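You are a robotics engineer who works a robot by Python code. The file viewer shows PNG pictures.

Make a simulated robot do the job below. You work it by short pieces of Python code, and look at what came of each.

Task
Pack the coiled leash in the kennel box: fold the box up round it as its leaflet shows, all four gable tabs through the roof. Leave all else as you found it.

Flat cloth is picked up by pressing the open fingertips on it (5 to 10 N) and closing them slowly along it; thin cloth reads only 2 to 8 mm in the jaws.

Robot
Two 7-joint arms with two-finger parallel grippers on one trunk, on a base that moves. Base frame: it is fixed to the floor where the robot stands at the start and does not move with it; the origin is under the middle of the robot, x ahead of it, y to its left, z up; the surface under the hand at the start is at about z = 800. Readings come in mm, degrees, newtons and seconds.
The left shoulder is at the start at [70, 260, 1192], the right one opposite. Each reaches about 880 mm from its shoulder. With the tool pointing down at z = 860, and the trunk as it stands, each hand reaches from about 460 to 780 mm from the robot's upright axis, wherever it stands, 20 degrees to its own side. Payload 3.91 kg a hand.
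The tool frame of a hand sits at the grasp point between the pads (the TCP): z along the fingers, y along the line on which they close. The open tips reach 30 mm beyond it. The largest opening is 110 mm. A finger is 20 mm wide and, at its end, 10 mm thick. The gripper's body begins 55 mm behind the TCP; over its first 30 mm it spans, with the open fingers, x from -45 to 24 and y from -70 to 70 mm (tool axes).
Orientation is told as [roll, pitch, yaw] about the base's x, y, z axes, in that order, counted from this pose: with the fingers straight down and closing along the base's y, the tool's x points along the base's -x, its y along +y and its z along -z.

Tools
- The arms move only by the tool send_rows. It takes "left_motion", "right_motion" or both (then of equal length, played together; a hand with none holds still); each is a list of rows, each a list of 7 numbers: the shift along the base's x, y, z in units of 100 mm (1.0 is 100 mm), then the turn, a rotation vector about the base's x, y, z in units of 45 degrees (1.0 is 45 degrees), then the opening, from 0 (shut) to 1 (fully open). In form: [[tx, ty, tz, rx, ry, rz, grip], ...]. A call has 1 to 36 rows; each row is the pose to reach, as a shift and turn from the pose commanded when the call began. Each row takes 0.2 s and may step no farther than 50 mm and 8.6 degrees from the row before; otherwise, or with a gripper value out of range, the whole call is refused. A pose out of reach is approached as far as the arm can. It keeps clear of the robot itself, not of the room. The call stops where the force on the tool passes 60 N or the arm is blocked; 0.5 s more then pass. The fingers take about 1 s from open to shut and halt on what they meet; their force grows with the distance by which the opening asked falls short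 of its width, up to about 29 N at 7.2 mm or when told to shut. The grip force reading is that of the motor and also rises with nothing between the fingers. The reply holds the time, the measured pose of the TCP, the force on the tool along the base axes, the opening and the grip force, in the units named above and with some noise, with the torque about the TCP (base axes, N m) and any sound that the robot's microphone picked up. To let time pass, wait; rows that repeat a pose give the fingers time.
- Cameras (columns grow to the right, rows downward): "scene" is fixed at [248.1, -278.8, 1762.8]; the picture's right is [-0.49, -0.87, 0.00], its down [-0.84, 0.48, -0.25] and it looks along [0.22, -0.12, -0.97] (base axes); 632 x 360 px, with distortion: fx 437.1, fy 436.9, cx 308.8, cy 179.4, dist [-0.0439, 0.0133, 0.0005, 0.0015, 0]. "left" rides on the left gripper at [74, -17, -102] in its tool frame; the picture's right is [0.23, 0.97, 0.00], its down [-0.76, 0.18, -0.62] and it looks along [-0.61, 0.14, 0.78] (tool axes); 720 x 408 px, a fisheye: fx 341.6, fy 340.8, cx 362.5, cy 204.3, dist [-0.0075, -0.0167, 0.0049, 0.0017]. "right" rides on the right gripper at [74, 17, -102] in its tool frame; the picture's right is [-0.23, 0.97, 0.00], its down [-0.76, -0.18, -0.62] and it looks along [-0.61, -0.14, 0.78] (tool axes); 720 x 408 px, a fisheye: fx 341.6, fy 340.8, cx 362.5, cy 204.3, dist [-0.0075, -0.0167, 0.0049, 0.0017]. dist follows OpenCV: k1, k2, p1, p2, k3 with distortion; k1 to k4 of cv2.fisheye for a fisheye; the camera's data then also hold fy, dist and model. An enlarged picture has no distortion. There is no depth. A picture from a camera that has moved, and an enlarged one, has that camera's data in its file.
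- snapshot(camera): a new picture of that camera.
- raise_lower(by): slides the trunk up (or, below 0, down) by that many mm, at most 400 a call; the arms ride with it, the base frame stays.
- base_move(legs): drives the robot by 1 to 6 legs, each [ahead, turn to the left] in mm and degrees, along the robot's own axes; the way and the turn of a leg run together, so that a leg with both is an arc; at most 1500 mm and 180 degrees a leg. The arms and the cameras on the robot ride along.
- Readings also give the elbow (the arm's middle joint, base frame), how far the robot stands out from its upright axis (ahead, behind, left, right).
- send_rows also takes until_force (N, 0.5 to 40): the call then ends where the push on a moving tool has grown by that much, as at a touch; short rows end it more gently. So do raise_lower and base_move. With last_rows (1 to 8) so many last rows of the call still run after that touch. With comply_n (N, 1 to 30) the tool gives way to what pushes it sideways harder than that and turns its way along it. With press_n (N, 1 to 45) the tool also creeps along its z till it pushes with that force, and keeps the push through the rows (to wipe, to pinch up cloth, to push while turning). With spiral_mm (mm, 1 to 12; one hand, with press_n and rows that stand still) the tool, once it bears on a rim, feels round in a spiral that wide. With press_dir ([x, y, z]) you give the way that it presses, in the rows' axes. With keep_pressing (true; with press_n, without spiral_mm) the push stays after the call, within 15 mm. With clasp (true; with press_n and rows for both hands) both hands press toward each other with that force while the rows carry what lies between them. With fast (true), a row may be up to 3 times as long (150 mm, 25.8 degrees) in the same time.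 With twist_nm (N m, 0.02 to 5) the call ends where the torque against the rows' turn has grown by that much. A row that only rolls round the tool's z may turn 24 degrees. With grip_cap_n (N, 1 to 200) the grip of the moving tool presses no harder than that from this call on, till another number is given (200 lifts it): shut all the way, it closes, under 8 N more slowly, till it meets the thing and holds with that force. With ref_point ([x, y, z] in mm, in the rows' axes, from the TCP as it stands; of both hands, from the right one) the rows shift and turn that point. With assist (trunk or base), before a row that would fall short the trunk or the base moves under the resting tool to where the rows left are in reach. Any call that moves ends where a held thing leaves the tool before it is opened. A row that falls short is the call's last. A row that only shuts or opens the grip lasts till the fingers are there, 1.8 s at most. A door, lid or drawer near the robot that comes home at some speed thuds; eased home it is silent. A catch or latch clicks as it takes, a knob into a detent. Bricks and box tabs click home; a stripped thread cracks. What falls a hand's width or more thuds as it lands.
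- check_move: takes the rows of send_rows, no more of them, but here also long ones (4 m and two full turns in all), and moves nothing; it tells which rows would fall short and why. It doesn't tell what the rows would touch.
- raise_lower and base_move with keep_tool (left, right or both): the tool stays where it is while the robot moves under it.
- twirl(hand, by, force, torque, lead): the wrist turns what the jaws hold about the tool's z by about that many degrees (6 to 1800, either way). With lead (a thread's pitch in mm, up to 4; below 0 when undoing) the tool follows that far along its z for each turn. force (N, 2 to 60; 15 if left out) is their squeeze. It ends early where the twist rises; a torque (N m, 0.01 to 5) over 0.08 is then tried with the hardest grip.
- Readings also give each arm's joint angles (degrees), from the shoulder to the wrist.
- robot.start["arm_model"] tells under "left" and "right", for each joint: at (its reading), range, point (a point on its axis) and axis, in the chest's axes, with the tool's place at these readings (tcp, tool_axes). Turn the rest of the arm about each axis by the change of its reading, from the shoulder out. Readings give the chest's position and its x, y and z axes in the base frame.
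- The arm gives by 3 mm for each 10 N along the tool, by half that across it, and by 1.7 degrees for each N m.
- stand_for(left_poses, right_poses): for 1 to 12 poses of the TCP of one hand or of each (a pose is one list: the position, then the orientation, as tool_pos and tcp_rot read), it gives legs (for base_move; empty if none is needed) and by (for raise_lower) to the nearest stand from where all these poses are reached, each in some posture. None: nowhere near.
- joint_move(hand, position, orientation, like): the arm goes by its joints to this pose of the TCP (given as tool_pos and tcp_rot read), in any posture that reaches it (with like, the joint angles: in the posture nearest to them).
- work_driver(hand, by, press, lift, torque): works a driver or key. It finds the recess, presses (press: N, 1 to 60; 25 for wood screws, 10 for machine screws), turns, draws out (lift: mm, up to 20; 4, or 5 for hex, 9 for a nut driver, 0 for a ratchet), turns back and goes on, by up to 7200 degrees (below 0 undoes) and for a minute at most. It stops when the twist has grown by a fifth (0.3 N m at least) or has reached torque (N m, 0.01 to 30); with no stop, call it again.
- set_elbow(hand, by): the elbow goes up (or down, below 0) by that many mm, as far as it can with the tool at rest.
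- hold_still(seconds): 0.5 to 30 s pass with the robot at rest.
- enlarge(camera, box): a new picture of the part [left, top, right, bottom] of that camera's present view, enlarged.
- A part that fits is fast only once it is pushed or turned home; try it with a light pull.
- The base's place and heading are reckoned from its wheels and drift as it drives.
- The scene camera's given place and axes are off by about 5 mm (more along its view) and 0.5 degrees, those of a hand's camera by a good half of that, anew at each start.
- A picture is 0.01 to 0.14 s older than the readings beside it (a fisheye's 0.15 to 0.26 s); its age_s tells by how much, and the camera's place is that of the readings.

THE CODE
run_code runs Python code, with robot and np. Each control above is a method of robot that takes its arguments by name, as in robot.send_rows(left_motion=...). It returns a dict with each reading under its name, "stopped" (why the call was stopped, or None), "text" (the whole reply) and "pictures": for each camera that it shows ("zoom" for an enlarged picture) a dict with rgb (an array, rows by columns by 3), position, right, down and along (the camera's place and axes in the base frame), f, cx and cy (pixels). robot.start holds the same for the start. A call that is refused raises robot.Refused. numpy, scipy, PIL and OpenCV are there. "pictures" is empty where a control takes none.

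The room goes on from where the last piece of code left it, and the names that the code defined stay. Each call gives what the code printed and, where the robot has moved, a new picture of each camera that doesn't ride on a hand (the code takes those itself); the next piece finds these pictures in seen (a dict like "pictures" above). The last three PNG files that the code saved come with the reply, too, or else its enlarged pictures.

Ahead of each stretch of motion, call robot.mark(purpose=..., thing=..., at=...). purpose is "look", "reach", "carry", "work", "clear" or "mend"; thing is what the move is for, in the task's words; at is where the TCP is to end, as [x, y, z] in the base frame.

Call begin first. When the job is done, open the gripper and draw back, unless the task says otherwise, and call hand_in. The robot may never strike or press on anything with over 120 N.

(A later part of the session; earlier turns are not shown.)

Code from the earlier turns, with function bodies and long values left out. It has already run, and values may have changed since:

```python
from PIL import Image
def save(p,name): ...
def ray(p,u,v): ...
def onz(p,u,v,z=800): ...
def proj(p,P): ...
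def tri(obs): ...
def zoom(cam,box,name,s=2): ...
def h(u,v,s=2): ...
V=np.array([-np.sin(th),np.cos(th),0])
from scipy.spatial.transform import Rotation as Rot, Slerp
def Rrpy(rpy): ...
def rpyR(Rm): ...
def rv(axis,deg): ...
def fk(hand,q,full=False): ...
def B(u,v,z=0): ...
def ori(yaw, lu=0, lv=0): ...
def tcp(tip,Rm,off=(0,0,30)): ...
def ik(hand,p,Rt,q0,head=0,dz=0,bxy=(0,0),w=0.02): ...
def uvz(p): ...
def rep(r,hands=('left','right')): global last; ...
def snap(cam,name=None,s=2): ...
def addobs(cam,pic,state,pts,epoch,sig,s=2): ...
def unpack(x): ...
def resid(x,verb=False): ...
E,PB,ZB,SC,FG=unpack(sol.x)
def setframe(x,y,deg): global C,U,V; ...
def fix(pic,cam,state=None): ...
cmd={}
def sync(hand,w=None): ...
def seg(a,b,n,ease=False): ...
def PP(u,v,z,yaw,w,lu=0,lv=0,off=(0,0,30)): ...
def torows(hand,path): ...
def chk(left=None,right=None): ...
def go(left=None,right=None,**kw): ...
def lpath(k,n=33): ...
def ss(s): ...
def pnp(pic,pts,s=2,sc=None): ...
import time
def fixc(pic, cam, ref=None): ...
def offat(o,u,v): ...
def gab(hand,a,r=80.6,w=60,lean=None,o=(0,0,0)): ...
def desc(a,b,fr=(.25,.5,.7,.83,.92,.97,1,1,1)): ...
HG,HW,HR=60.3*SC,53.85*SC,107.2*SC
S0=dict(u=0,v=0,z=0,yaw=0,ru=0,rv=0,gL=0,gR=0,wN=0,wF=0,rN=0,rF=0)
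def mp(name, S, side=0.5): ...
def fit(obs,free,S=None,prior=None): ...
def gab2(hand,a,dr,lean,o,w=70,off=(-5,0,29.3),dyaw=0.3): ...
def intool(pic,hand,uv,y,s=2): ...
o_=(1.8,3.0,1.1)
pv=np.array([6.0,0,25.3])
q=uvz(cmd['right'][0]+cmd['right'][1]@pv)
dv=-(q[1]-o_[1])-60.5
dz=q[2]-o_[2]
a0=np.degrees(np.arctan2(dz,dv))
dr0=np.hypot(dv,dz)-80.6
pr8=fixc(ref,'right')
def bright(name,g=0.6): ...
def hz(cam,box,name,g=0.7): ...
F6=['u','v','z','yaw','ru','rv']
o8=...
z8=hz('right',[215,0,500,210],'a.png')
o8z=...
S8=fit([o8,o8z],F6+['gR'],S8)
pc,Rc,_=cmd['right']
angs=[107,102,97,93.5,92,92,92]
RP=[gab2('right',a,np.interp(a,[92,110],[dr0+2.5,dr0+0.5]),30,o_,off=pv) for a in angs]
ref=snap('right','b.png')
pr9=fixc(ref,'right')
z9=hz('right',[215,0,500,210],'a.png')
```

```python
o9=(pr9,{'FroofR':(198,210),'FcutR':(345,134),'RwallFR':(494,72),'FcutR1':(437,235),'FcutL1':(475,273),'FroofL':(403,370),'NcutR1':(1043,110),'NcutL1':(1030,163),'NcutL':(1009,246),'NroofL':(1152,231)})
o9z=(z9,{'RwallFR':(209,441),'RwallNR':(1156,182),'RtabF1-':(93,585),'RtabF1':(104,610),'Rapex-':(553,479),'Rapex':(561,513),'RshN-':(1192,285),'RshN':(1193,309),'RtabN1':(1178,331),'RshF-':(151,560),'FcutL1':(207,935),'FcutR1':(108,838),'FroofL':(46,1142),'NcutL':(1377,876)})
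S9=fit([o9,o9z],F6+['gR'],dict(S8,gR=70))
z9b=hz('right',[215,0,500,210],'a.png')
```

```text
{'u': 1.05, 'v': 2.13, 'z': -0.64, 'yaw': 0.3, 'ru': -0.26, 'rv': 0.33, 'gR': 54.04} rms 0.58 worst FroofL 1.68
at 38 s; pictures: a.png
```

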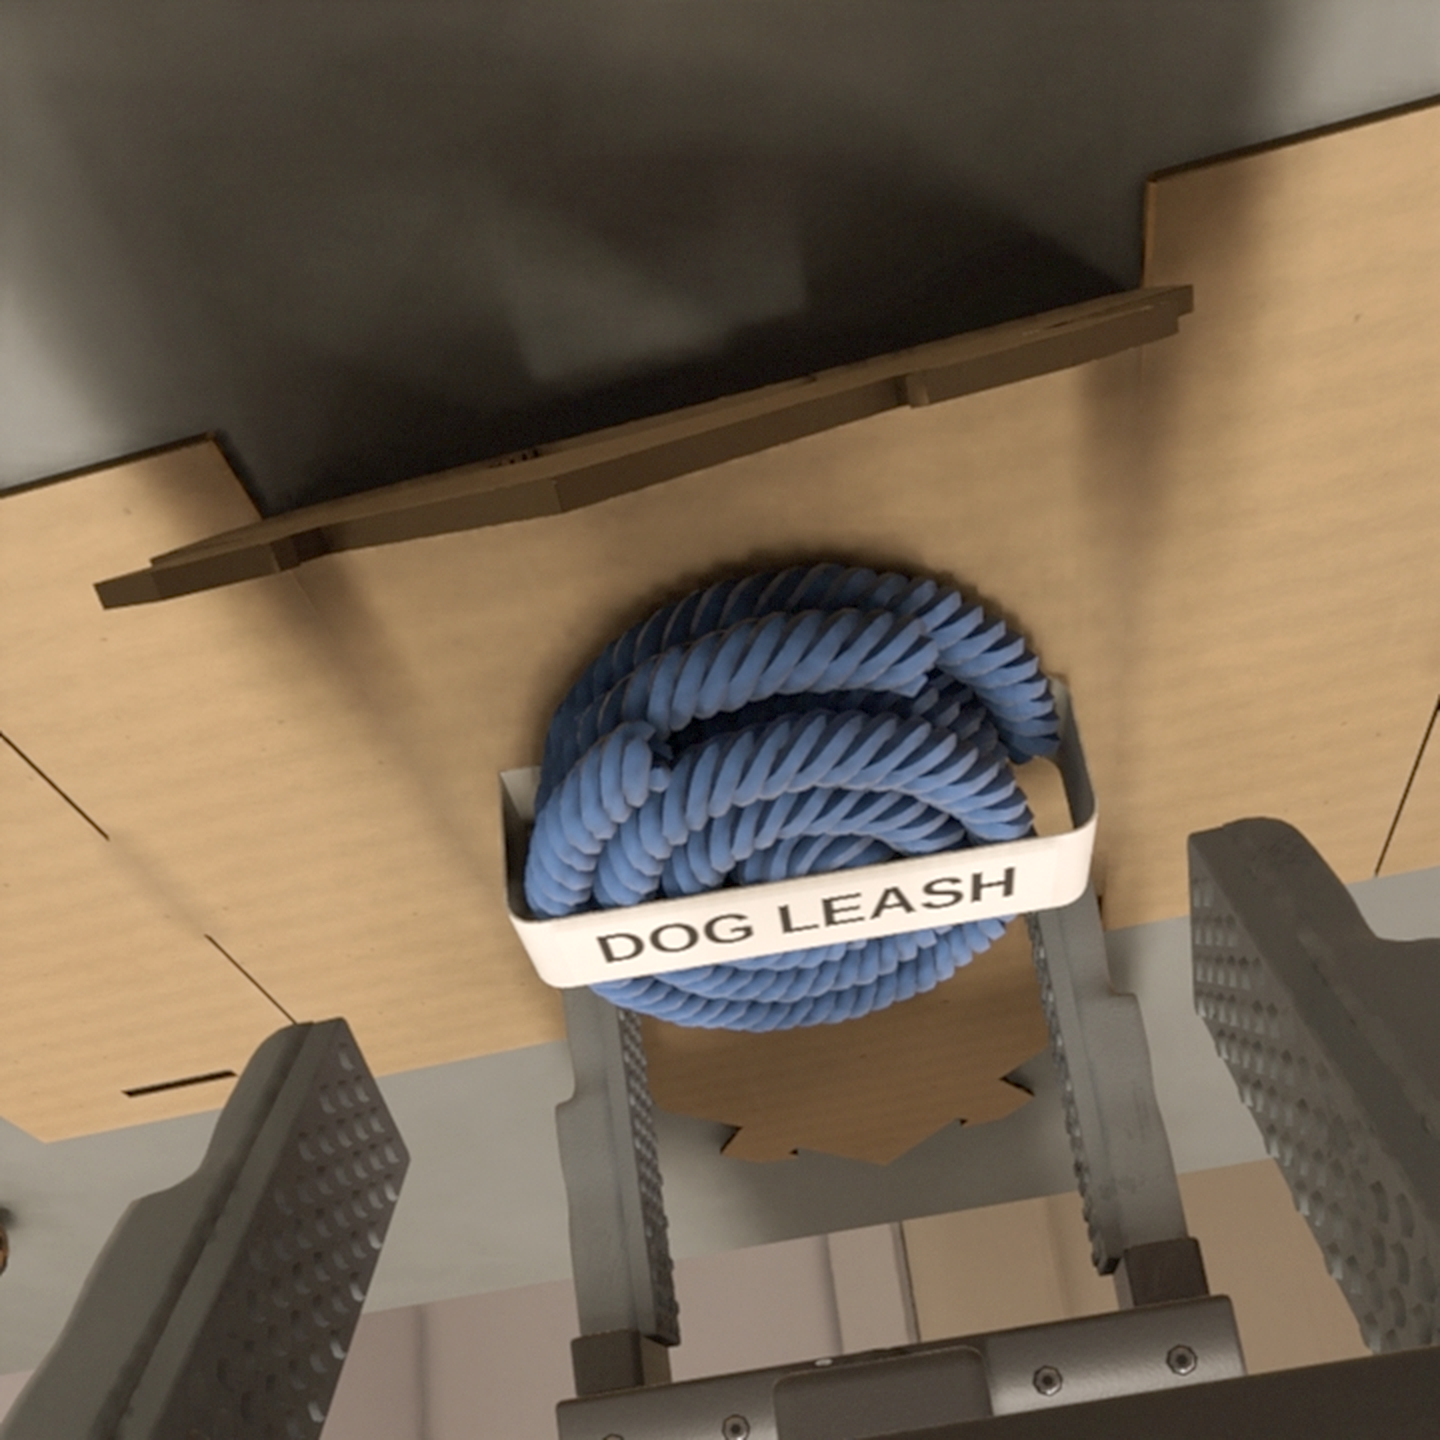

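```python
pinR=PP(1.3,-54.5,1.7-7.5,90.3,76,0,-10,off=(10,0,30));midR=PP(1.3,-54.5,25,90.3,76,0,-10,off=(10,0,30))
RP=seg(cmd['right'],midR,6)+desc(midR,pinR,(.3,.55,.72,.84,.93,1,1,1,1))
gl=PP(-1.8,1.9+146,-2.6,270.3,86)
a=PP(0,60,14,270,78,0,9,off=(10,0,30));b=[gl[0]+[0,0,16],gl[1],86]
LP=seg(cmd['left'],a,2)+seg(a,b,6,True)+desc(b,gl,(.35,.65,.85,.95,1,1,1))
if chk(LP,RP):
    robot.mark(purpose='reach',thing='back gable of the kennel box',at=[float(x) for x in gl[0]])
    r=go(LP,RP)
time.sleep(.4);zl=hz('left',[230,90,500,230],'a.png');snap('right','b.png',1);
```

```text
check: every row is in reach
t 41.3 stopped None
left tcp [588.9, -80.8, 829.5] [0.0, 0.0, -113.8] tip uvz [ -1.4 148.9  -0.5] F uvz [0.8 3.4 8.8] T [0.1, 0.15, -0.05] w 86.7 0.0 q [92.9, 13.6, -116.0, 100.9, -64.6, -1.8, 83.3]
right tcp [510.6, -261.6, 832.9] [-0.1, -9.7, 66.3] tip uvz [  0.9 -43.1   3.3] F uvz [ 0.6 -1.9 20.1] T [-0.09, 0.28, -0.02] w 76.2 0.0 q [90.8, 16.6, -112.9, 103.8, -58.0, -4.3, 88.3]
  > left joints allow a turn about the tool's z of: [260.0, -90.0]
  > right joints allow a turn about the tool's z of: [90.0, -270.0]
  err left [0.7 0.7 2.1] [ 0.  0. -0.]
  err right [0.4 1.7 7.4] [-0.3  0.1  0.1]
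at 41 s; pictures: scene, a.png, b.png
```

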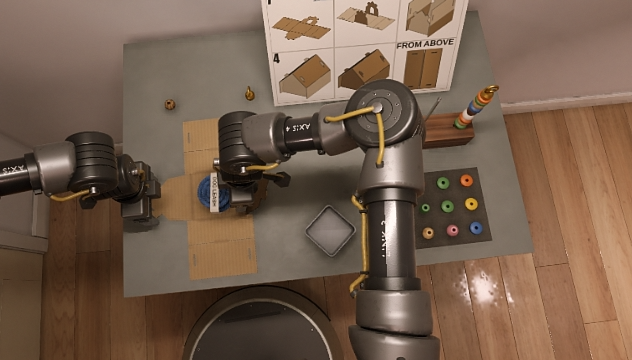

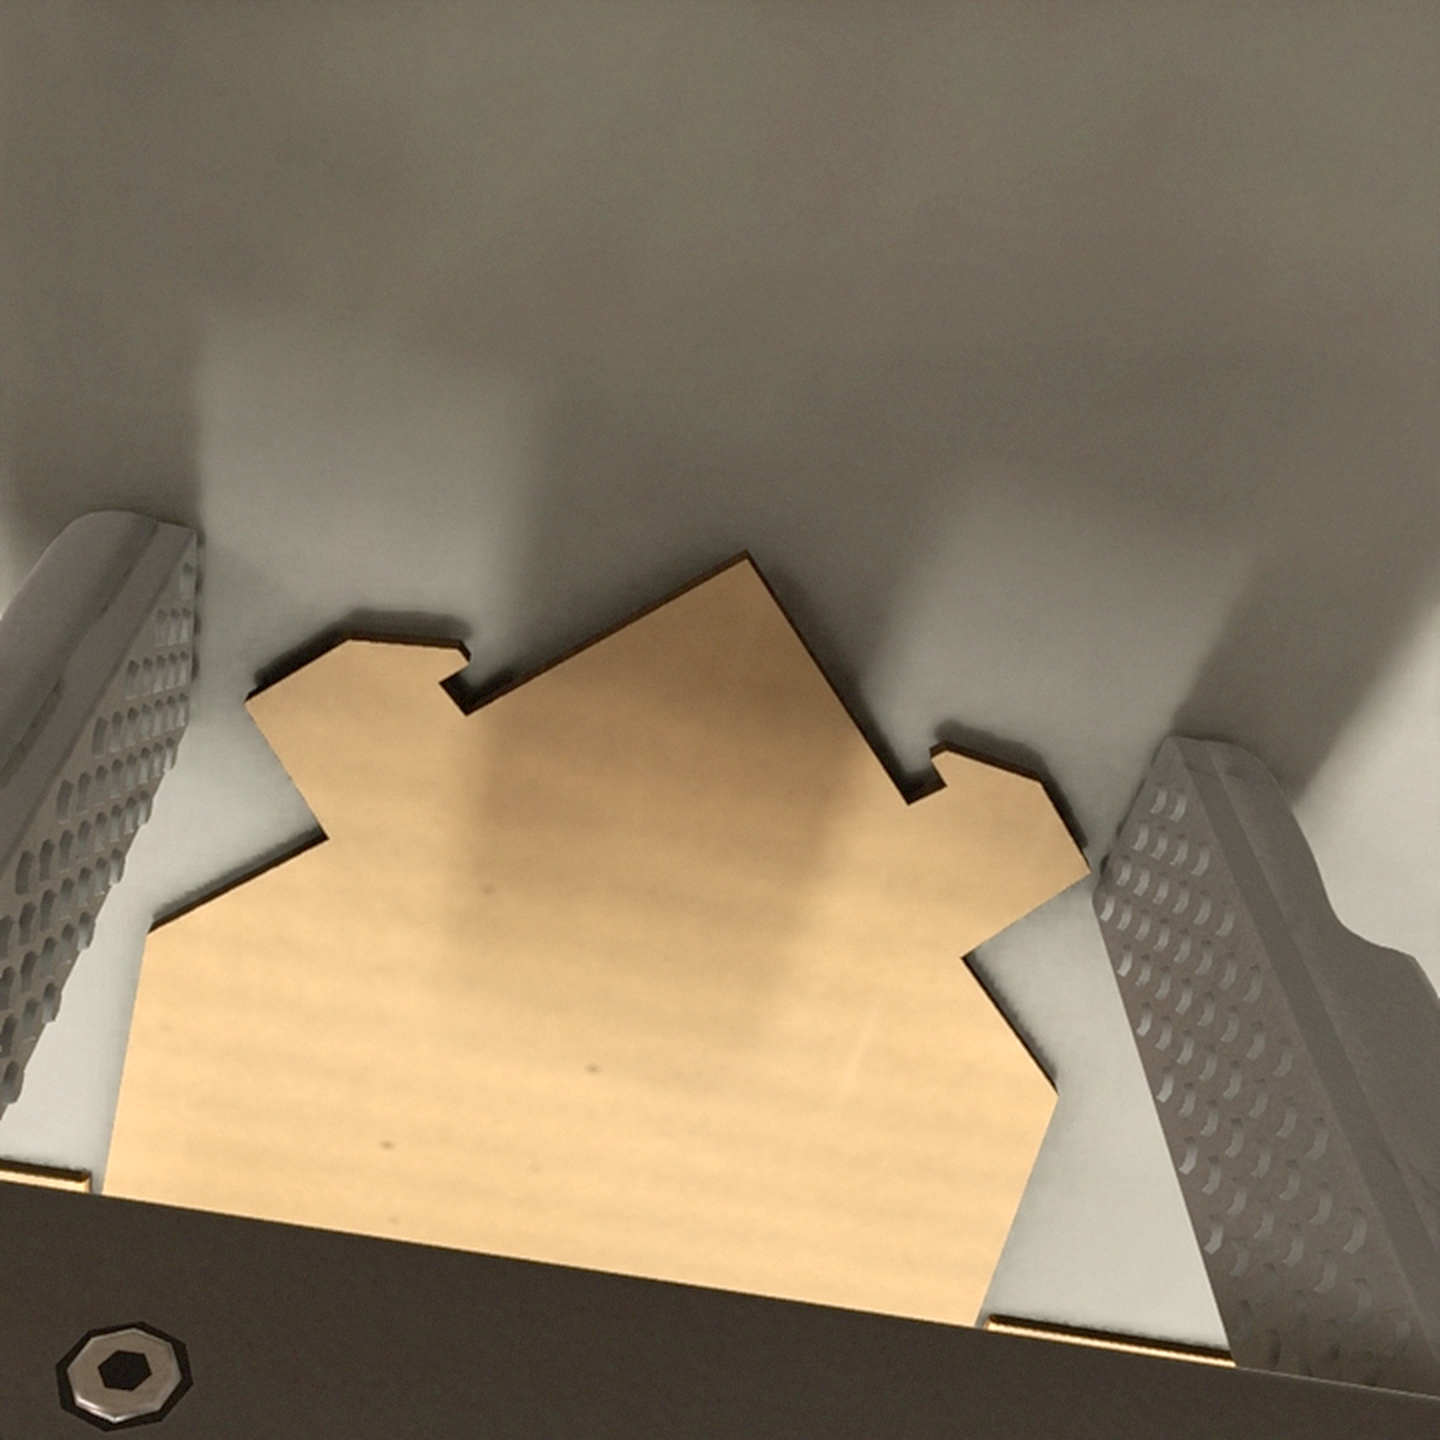

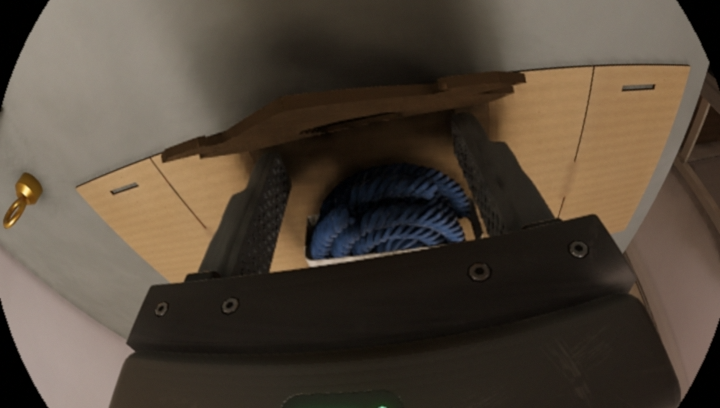

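```python
SL=fit([(zl,{'Lapex':(747,558),'LtabN1':(246,701),'LtabF1':(1091,871),'LtabN0':(329,840),'LtabF0':(961,958),'LshN':(148,935),'LshF':(1058,1097),'LwallFL':(989,1328),'LwallNL':(87,1186)})],['u','v','z','yaw','gL'])
oL_=(SL['u']-0.7,SL['v'],0.6)
g2=[gl[0]+[0,0,1.0]-1.0*V,gl[1],86]
SPI=[(-0.7,-2,0),(4,-3.5,5),(10,-5,13),(17,-6.5,21),(25,-8,28),(33,-9.5,30),(41,-11,30),(50,-12.5,30)]
LP=[gab2('left',a,dr,ln,oL_,off=(-6,0,29.3)) for a,dr,ln in SPI]
robot.mark(purpose='work',thing='back gable of the kennel box',at=[float(x) for x in LP[-1][0]])
if chk(LP):
    r=go([g2,[g2[0],g2[1],70]],grip_cap_n=7)
    if 77<r['left_gripper_width']<81:
        r=go(LP);rep(r,('right',))
time.sleep(.4);zl=hz('left',[240,90,480,200],'a.png')
```

```text
{'u': -1.03, 'v': 1.85, 'z': -3.17, 'yaw': 0.05, 'gL': 0.53} rms 0.3 worst LwallNL 0.59
check: every row is in reach
t 42.4 stopped None
left tcp [588.3, -82.3, 830.6] [-0.1, 0.2, -113.7] tip uvz [ -1.4 147.3   0.6] F uvz [-0.3  2.8  4.1] T [0.06, 0.07, 0.0] w 79.4 5.1 q [92.9, 13.4, -116.0, 100.8, -64.8, -1.7, 83.6]
  > left joints allow a turn about the tool's z of: [260.0, -90.0]
  err left [0.5 0.1 2.2] [0.2 0.  0.1]
t 44.5 stopped None
left tcp [581.1, -99.6, 877.0] [0.0, -30.1, -113.6] tip uvz [ -0.7 113.5  51. ] F uvz [1.7 4.9 4.1] T [0.1, -0.08, 0.02] w 80.1 5.6 q [89.6, 32.3, -107.1, 108.8, -44.9, 3.4, 72.4]
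  > left joints allow a turn about the tool's z of: [250.0, -100.0]
  err left [1.8 2.  1.9] [-0.2 -0.1  0.2]
t 44.5 stopped None
right tcp [510.4, -261.4, 832.9] [-0.2, -9.6, 66.6] tip uvz [  0.7 -43.1   3.3] F uvz [-0.2 -3.2 18.7] T [-0.12, 0.27, 0.17] w 76.2 0.1 q [91.3, 16.6, -112.7, 104.3, -58.3, -3.9, 88.4]
  > left joints allow a turn about the tool's z of: [250.0, -100.0]
at 45 s; pictures: scene, a.png
```

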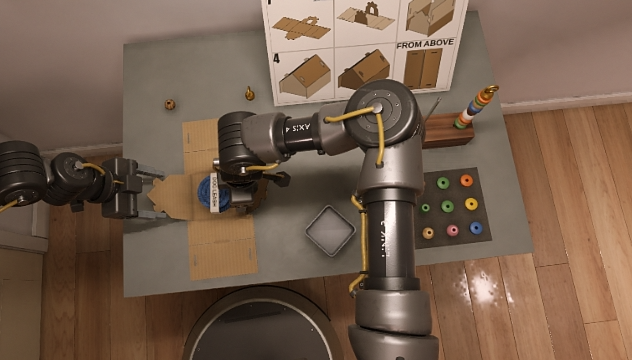

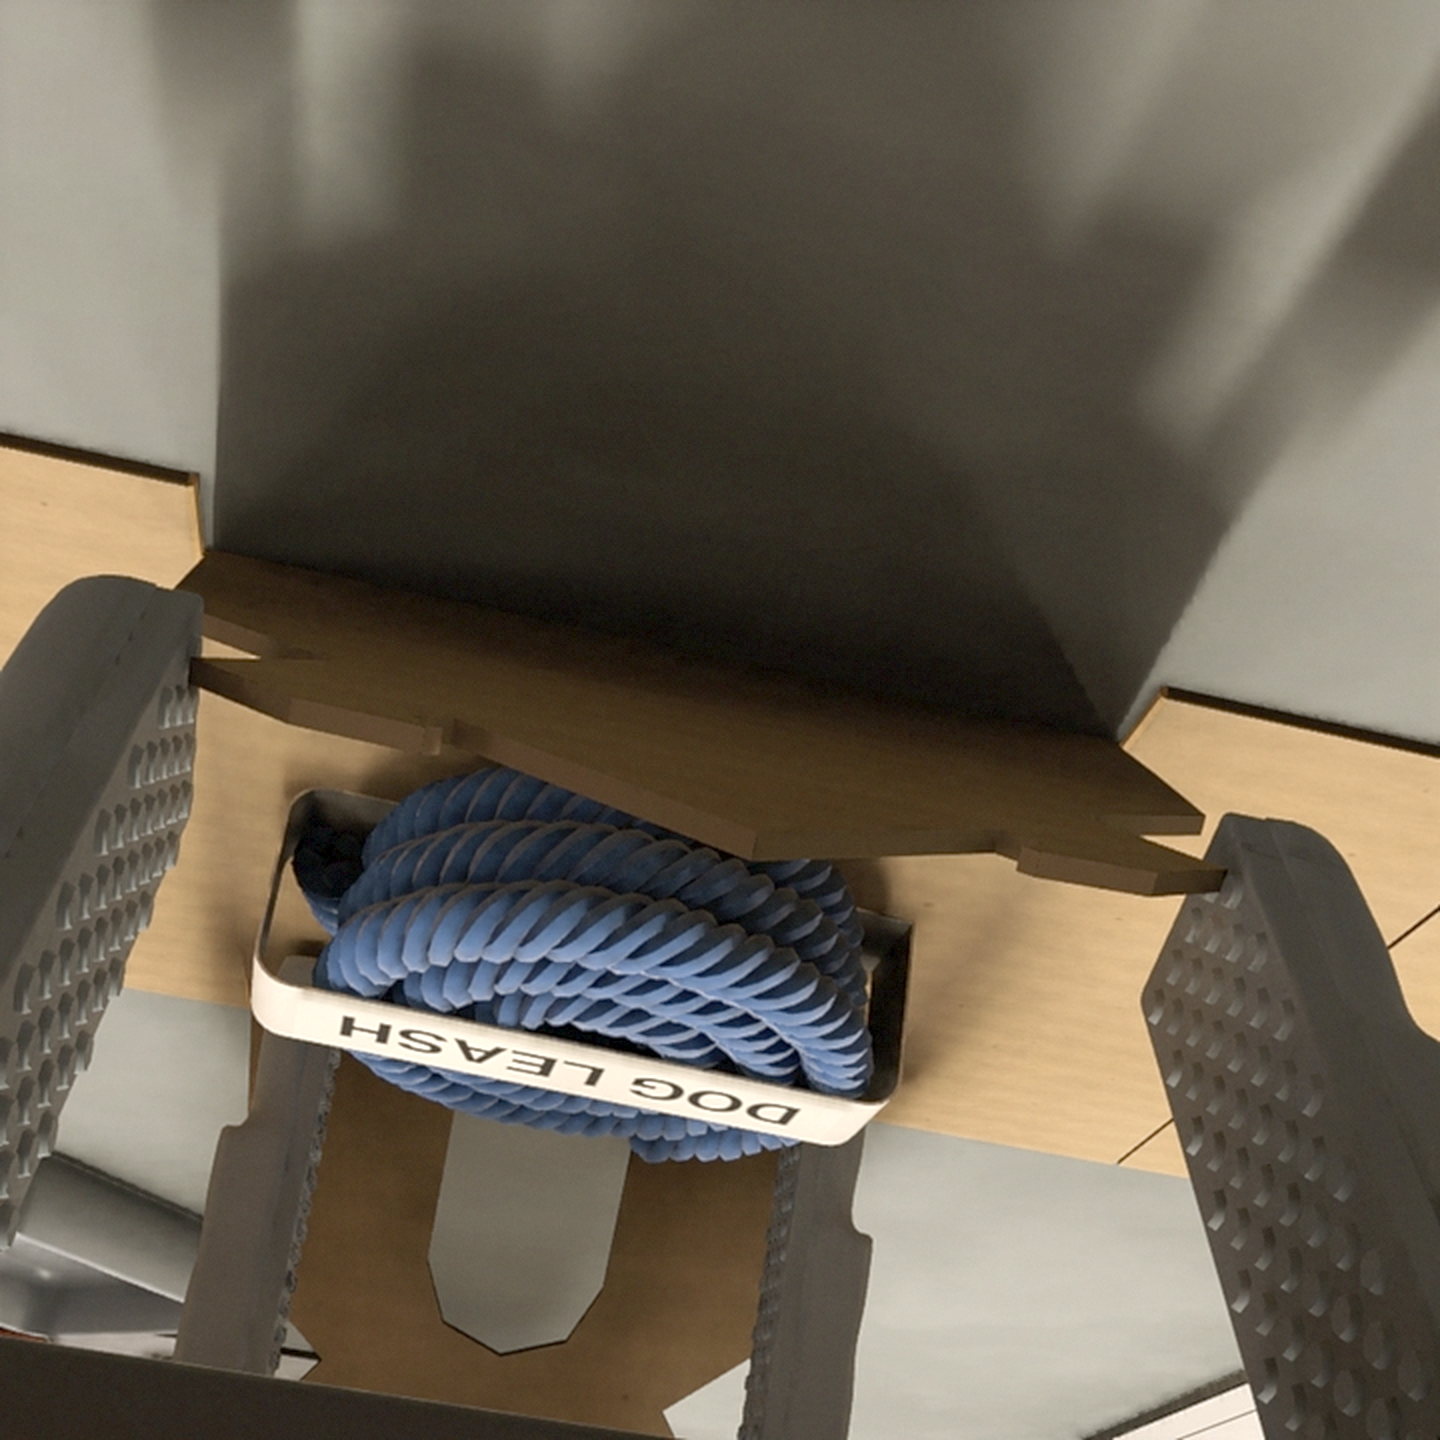

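```python
Sx=fit([(zl,{'LtabN1':(190,683),'LtabF1':(1220,891),'Lapex':(755,862),'Lapex-':(757,829),'LshF':(1200,834),'LwallFL':(1165,698),'LwallNL':(189,484),'LtabF2':(1153,897),'LtabN2':(289,722)})],['u','v','z','yaw','gL'],dict(S0,gL=45))
pc,Rc,_=cmd['left'];pv=Rc.T@((mp('LtabF1',Sx,0)+mp('LtabN1',Sx,0))/2-pc);print(pv);pv[1]=0
oL_=(oL_[0]+0.5,oL_[1],0.6)
q=uvz(pc+Rc@pv);dv=(q[1]-oL_[1])-60.5;dz=q[2]-oL_[2];a0=np.degrees(np.arctan2(dz,dv));dr0=np.hypot(dv,dz)-80.6;print(a0,dr0)
angs=[a0+2,a0+7,55,63,71,79,87,94,100,105,108.5,110]
LP=[gab2('left',a,np.interp(a,[a0,55,80,110],[dr0,dr0+1,dr0,dr0-1]),30,oL_,off=pv) for a in angs]
if chk(LP):
    robot.mark(purpose='work',thing='back gable of the kennel box',at=[float(x) for x in LP[-1][0]])
    r=go(LP,grip_cap_n=13)
    if not r['stopped']:
        r=robot.hold_still(seconds=4);rep(r)
time.sleep(.3);ref=snap('left','a.png');pl8=fixc(ref,'left')
```

```text
{'u': -1.8, 'v': -2.53, 'z': -1.33, 'yaw': 0.46, 'gL': 40.14} rms 0.26 worst Lapex- 0.48
[ 7.1 -1.  25.1]
40.712087542108 -5.129564895741154
check: every row is in reach
t 47.2 stopped None
left tcp [545.7, -178.1, 898.7] [0.0, -30.1, -113.6] tip uvz [-1.  27.4 72.7] F uvz [ 1.2 -1.2  5.4] T [0.06, 0.03, 0.05] w 79.4 11.1 q [90.5, 20.7, -104.3, 105.9, -46.4, 1.2, 81.4]
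  > left joints allow a turn about the tool's z of: [260.0, -100.0]
  err left [-0.3 -0.8  2.8] [-0.2 -0.1  0.2]
t 51.2 stopped None
left tcp [545.7, -178.1, 898.7] [0.0, -30.1, -113.6] tip uvz [-1.  27.4 72.7] F uvz [ 1.3 -1.   5.1] T [0.0, 0.03, 0.0] w 79.4 11.1 q [90.5, 20.7, -104.3, 105.9, -46.4, 1.2, 81.4]
right tcp [510.3, -261.3, 832.9] [-0.2, -9.8, 66.5] tip uvz [  0.6 -42.9   3.3] F uvz [-0.5 -1.4 18.9] T [-0.02, 0.25, 0.13] w 76.2 0.0 q [91.0, 16.6, -112.8, 104.1, -58.0, -4.2, 88.3]
at 51 s; pictures: scene, a.png
```

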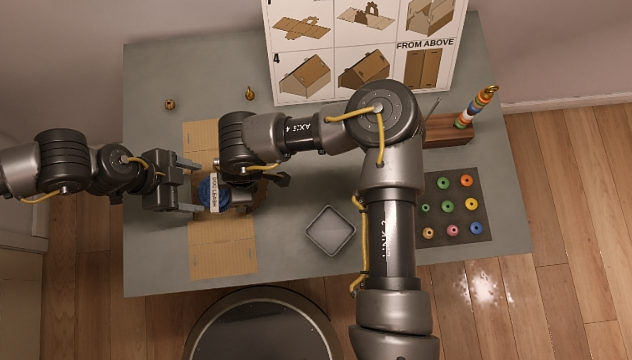

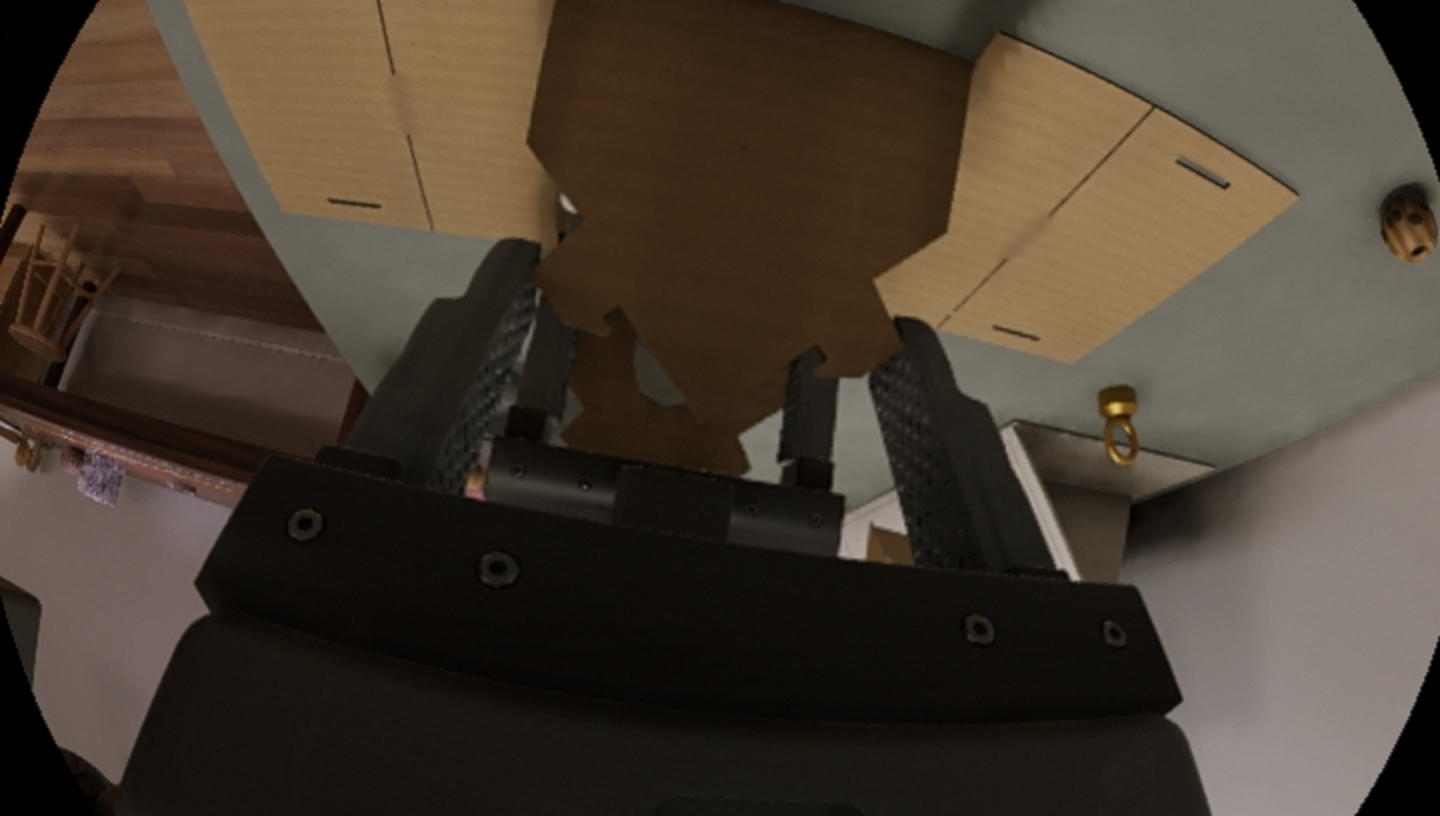

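```python
o8=(pl8,{'FroofL':(1299,196),'FcutL':(1154,107),'LwallFL':(999,34),'FcutL1':(1048,217),'FcutR1':(1007,259),'FroofR':(1075,363),'NcutL1':(394,75),'NcutR1':(408,134),'NcutR':(432,230),'NroofR':(281,211),'LshF-':(948,231),'LshN-':(527,141),'LtabF0-':(874,279)})
fit([o8],F6+['gL'],dict(S0,gL=110))
LP=[gab2('left',a,dr0+d,30,oL_,w=w,off=pv) for a,d,w in [(106,0,70),(99,1,70),(91,1.5,70),(84,2,90),(80,2,90),(78,2,90)]]
robot.mark(purpose='clear',thing='back gable of the kennel box',at=[float(x) for x in LP[-1][0]])
r=go(LP)
time.sleep(.8);ref=snap('left','a.png');pl9=fixc(ref,'left');zs=fix(zoom('scene',[150,150,240,225],'c.png',2),'scene')
```

```text
{'u': -2.04, 'v': 2.18, 'z': -3.29, 'yaw': 0.48, 'ru': 0.23, 'rv': 0.06, 'gL': 107.25} rms 0.65 worst FroofR 1.65
t 53.6 stopped None
left tcp [564.6, -139.6, 901.1] [0.2, -30.3, -113.7] tip uvz [ 0.6 70.1 75.2] F uvz [-0.5 -0.  -0.8] T [-0.01, 0.03, -0.02] w 90.5 0.1 q [90.8, 26.8, -104.4, 108.4, -46.9, 2.6, 78.0]
  > left joints allow a turn about the tool's z of: [260.0, -100.0]
  err left [ 1.6 -0.3 -0.6] [-0.4 -0.2  0.2]
at 54 s; pictures: scene, a.png, c.png
```

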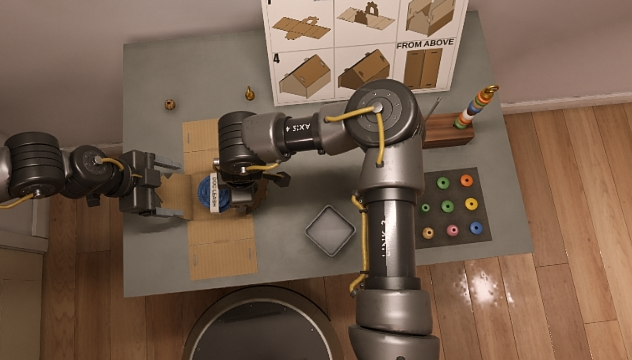

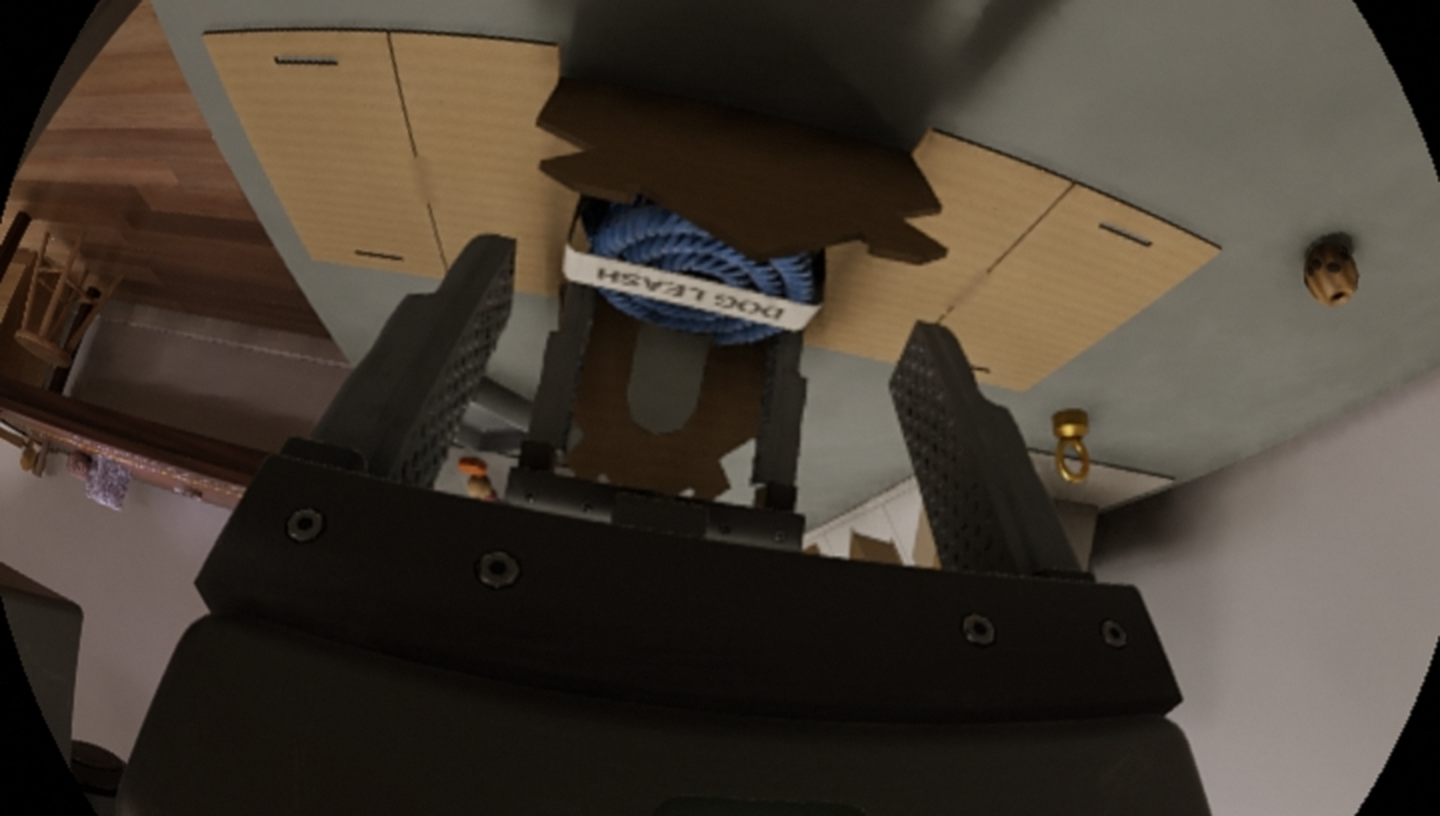

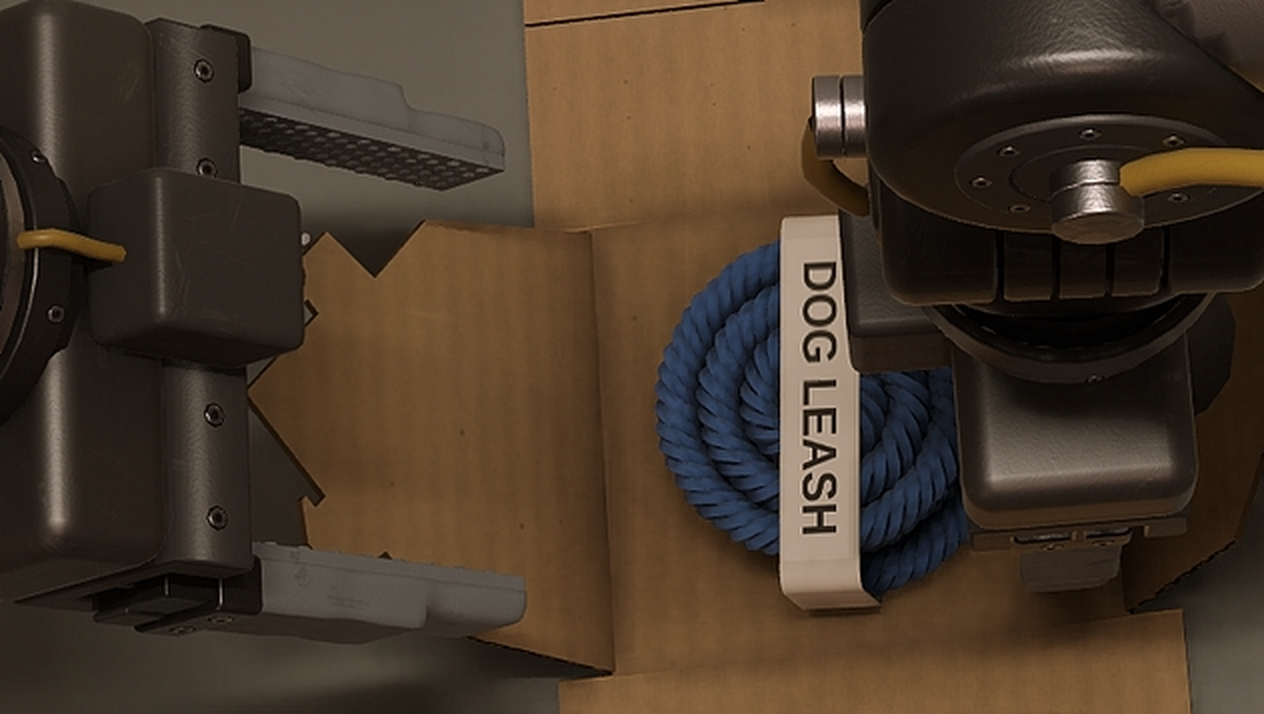

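```python
o9=(pl9,{'FroofL':(1221,248),'FcutL':(1074,184),'LwallFL':(931,130),'FcutL1':(987,272),'FroofR':(1027,390),'NcutL':(388,34),'NroofL':(203,35),'LwallNL':(557,46),'NcutL1':(415,156),'NcutR1':(428,203),'NroofR':(311,260),'LshF':(941,212),'LshN':(536,126),'LtabN1':(539,169),'LtabF1':(947,256),'RdoorT':(657,434),'RtabF1':(730,488)})
S9L=fit([o9],F6+['gL','gR'],dict(S0,gL=55,gR=54))
fit([(zs,{'LshF':(422,223),'LtabF0':(375,277),'LtabF1':(326,235),'LtabN6':(319,505),'FcutL':(524,25),'LwallNL':(558,683),'RwallNR':(1182,609),'FcutL1':(764,2)})],['u','v','yaw','gL'],dict(S0,gL=55))
z=zoom('scene',[165,150,195,175],'a.png',2);bright('a.png')
z=hz('left',[230,130,440,270],'b.png')
```

```text
{'u': -1.75, 'v': 1.04, 'z': 0.08, 'yaw': 0.62, 'ru': 0.05, 'rv': 0.17, 'gL': 59.22, 'gR': 52.66} rms 0.72 worst FroofR 1.77
{'u': -1.6, 'v': 4.33, 'yaw': 0.75, 'gL': 58.58} rms 0.79 worst LtabN6 1.45
at 54 s; pictures: a.png, b.png
```

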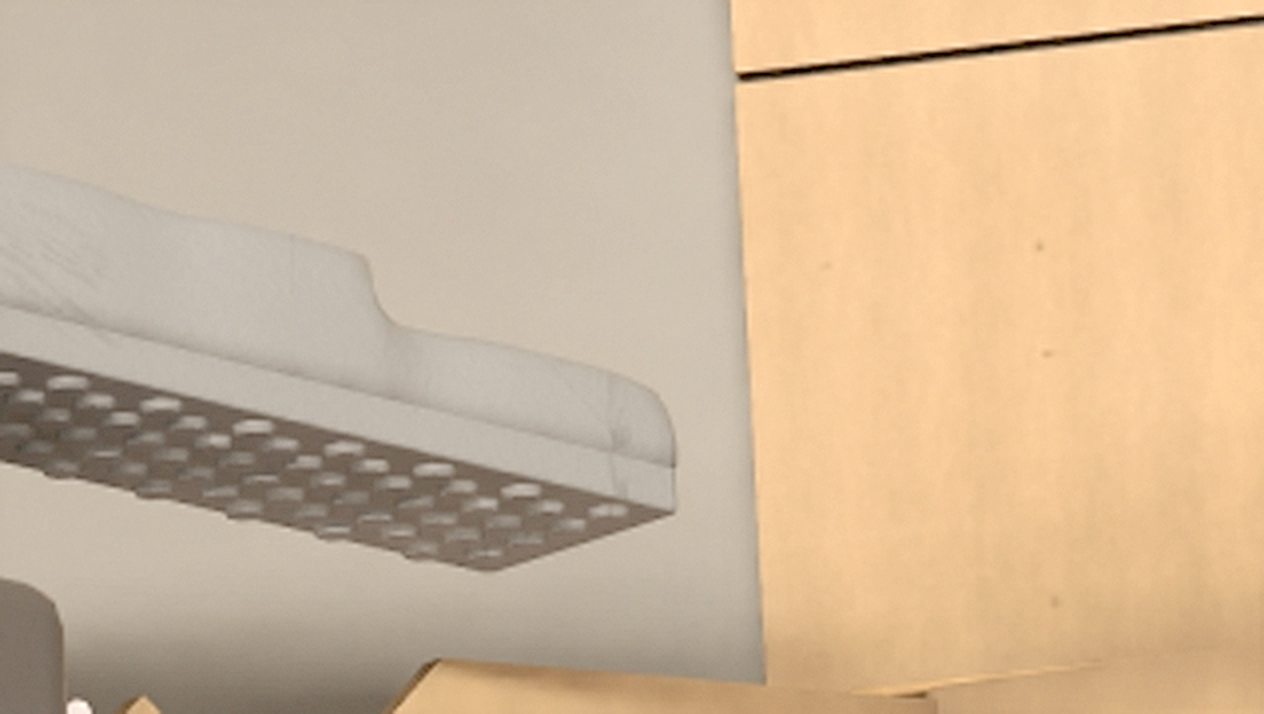

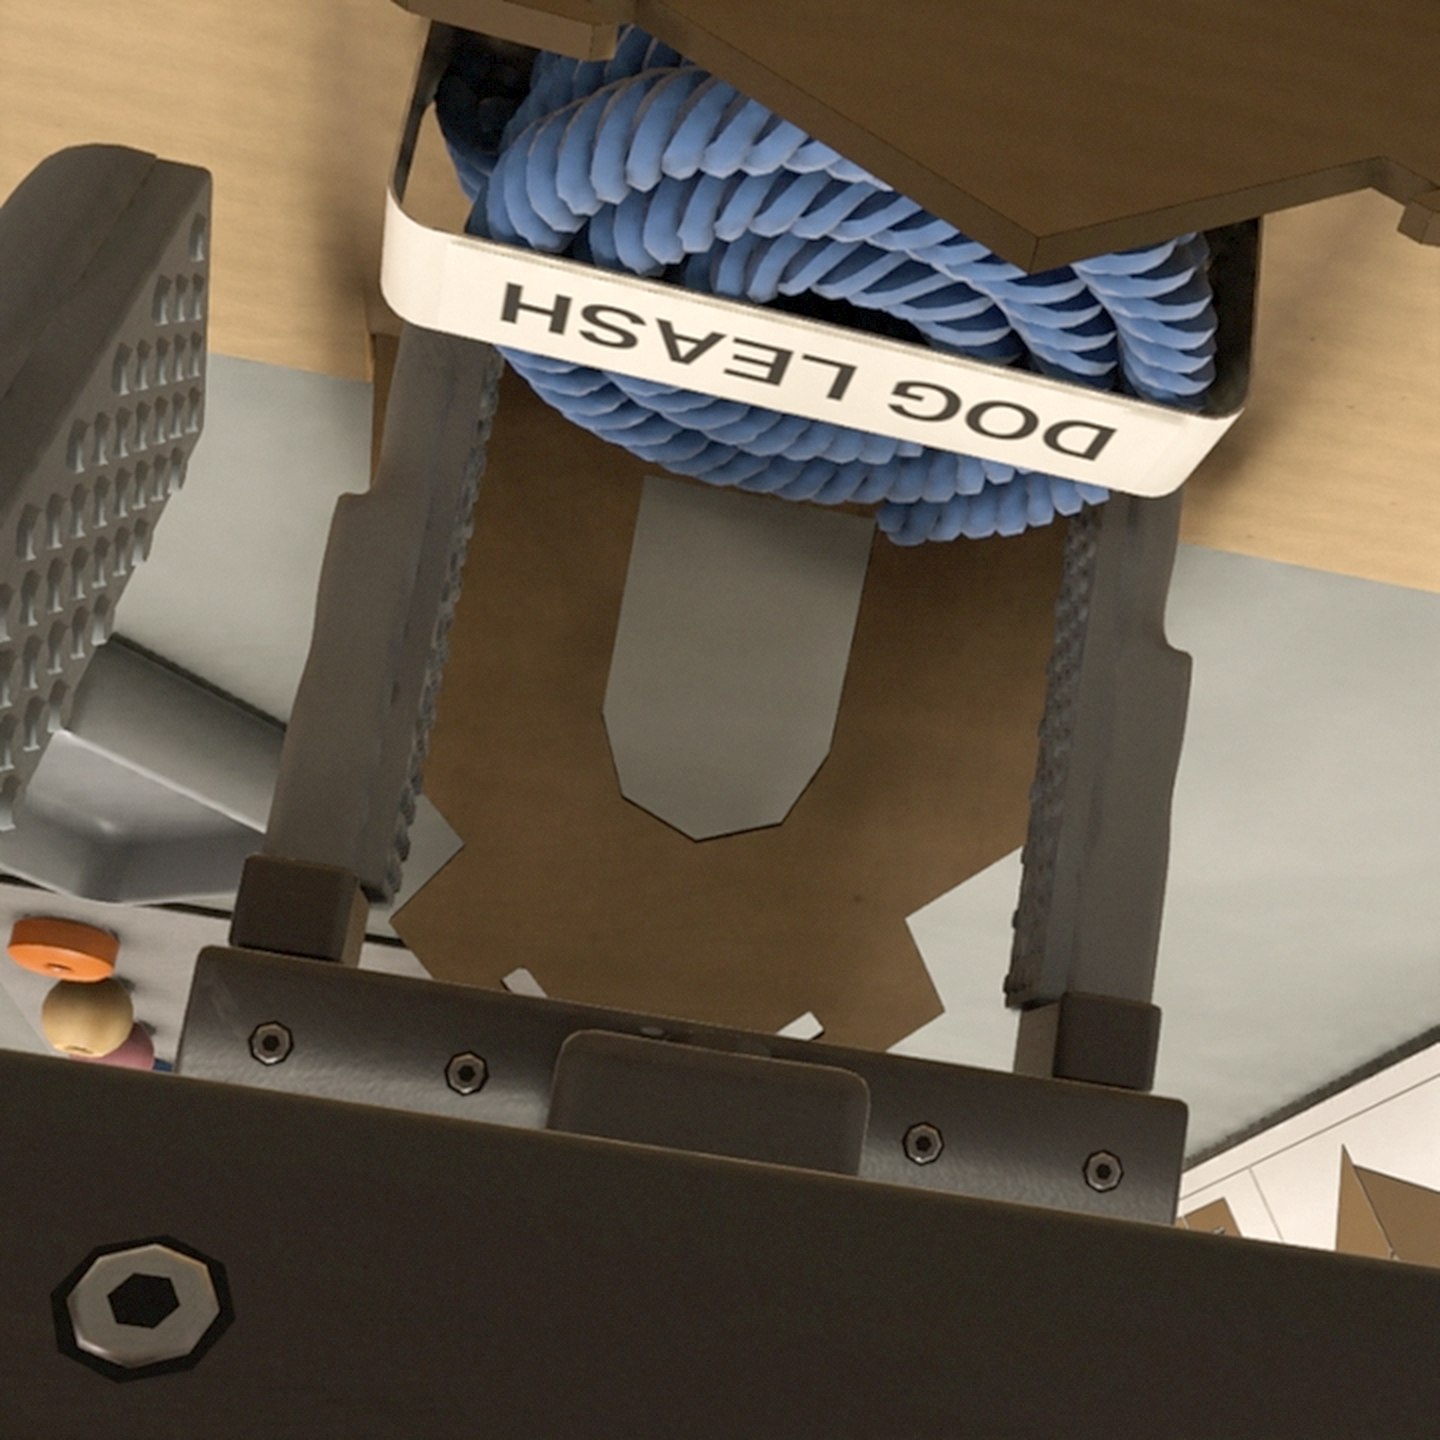

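```python
c_=B(-0.8,1.7);setframe(c_[0],c_[1],PB[1][2]+0.55)
RE=182.05*SC
def RF(hand,d,z,w,lean,lv=0,v=18,du=0):
    # outer pad's tip edge at distance d from the box middle
    sg=-1 if hand=='left' else 1
    return PP(sg*d+du,-sg*v,z,270 if sg<0 else 90,w,sg*lean,-sg*lv,off=(0,-w/2,30))
DU={'left':-1,'right':1}
eL=RF('left',RE+4,-0.6,70,2,du=DU['left']);eR=RF('right',RE+4,-0.3,70,2,du=DU['right'])
from scipy.interpolate import CubicSpline
from scipy.spatial.transform import RotationSpline
def via(ps_,ts):
    cs=CubicSpline(ts,[p[0] for p in ps_],bc_type='natural');sl=Slerp(ts,Rot.from_matrix([p[1] for p in ps_]))
    return [[cs(t),sl(t).as_matrix(),float(np.interp(t,ts,[p[2] for p in ps_]))] for t in range(1,ts[-1]+1)]
def upz(p,dz): return [p[0]+[0,0,dz],p[1],p[2]]
LP=via([cmd['left'],PP(-8,42,80,270,85,0,20),PP(-80,22,55,270,74,-1,6),upz(eL,14)],[0,3,7,12])+desc(upz(eL,14),eL,(.45,.75,.92,1,1,1))
RP=via([cmd['right'],PP(3,-45,28,90,76,0,-10),PP(32,-40,48,90,74,0,-8),PP(105,-25,44,90,70,1,-3),upz(eR,14)],[0,3,5,8,12])+desc(upz(eR,14),eR,(.45,.75,.92,1,1,1))
for a,b in zip(LP,RP): print(uvz(a[0]+a[1][:,2]*30),uvz(b[0]+b[1][:,2]*30))
def later(hand):
    o=[RF(hand,HR+71*np.cos(np.radians(a)),71*np.sin(np.radians(a)),70,2+8*a/45) for a in (15,30,45)]
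    o+=[RF(hand,125,55,30,10,15),RF(hand,112,60,2,10,20)]
    o+=[RF(hand,HW+53.5*np.cos(np.radians(a))+8,53.5*np.sin(np.radians(a))+45,2,10,20) for a in (30,50,70,80,90)]
    return o
ok=chk(LP+later('left'),RP+later('right'))
```

```text
[ 0.8 58.9 78.6] [ -1.1 -46.4   6.2]
[-1.2 50.1 80.4] [ -1.4 -46.1  16.8]
[-8. 42. 80.] [  3. -45.  28.]
[-21.3  35.1  76.6] [ 14.1 -43.3  39.4]
[-39.4  29.3  70.7] [ 32. -40.  48.]
[-59.8  24.9  63.2] [ 55.7 -35.3  50.8]
[-80.  22.  55.] [ 81.5 -29.8  48.9]
[-97.9  19.3  46.9] [105. -25.  44.]
[-113.6   17.9   38.8] [122.8 -21.5  37.7]
[-127.6   17.4   30.7] [135.6 -19.5  30.6]
[-140.5   17.6   22.6] [145.1 -18.5  22.9]
[-152.8   18.    14.6] [152.8 -18.   14.9]
[-152.8   18.     8.3] [152.8 -18.    8.6]
[-152.8   18.     4.1] [152.8 -18.    4.4]
[-152.8   18.     1.7] [152.8 -18.    2. ]
[-152.8   18.     0.6] [152.8 -18.    0.9]
[-152.8   18.     0.6] [152.8 -18.    0.9]
[-152.8   18.     0.6] [152.8 -18.    0.9]
check: every row is in reach
at 54 s; pictures: scene
```

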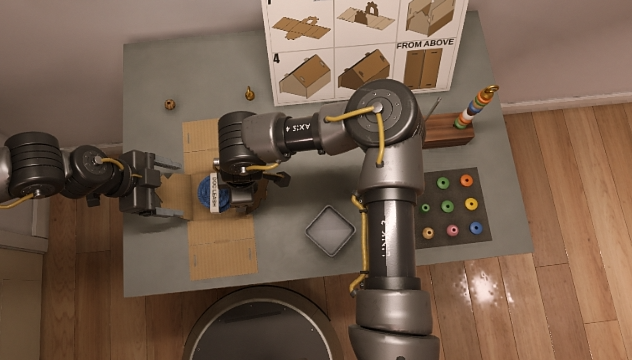

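```python
robot.mark(purpose='reach',thing='both side walls of the kennel box',at=[float(x) for x in eR[0]])
r=go(LP,RP)
time.sleep(.4);pl10=fixc(snap('left','a.png'),'left');pr10=fixc(snap('right','b.png'),'right')
```

```text
t 57.2 stopped None
left tcp [397.5, -138.8, 831.2] [1.8, 0.0, -113.3] tip uvz [-150.6   17.5    1.2] F uvz [3.1 1.2 8.6] T [0.12, 0.18, -0.04] w 70.7 0.1 q [91.6, -9.3, -113.5, 118.1, -69.1, -11.1, 123.1]
right tcp [665.6, -292.6, 831.5] [1.5, 0.0, 66.4] tip uvz [154.9 -16.4   1.5] F uvz [0.7 0.2 4.3] T [-0.06, -0.12, 0.05] w 70.0 0.2 q [90.5, -8.1, -125.7, 46.3, -63.5, 25.6, 62.5]
  > left joints allow a turn about the tool's z of: [300.0, -50.0]
  > right joints allow a turn about the tool's z of: [130.0, -250.0]
  err left [ 1.9 -1.4  0.6] [0.1 0.2 0.2]
  err right [2.4 0.7 0.6] [-0.2 -0.5 -0.1]
at 57 s; pictures: scene, a.png, b.png
```

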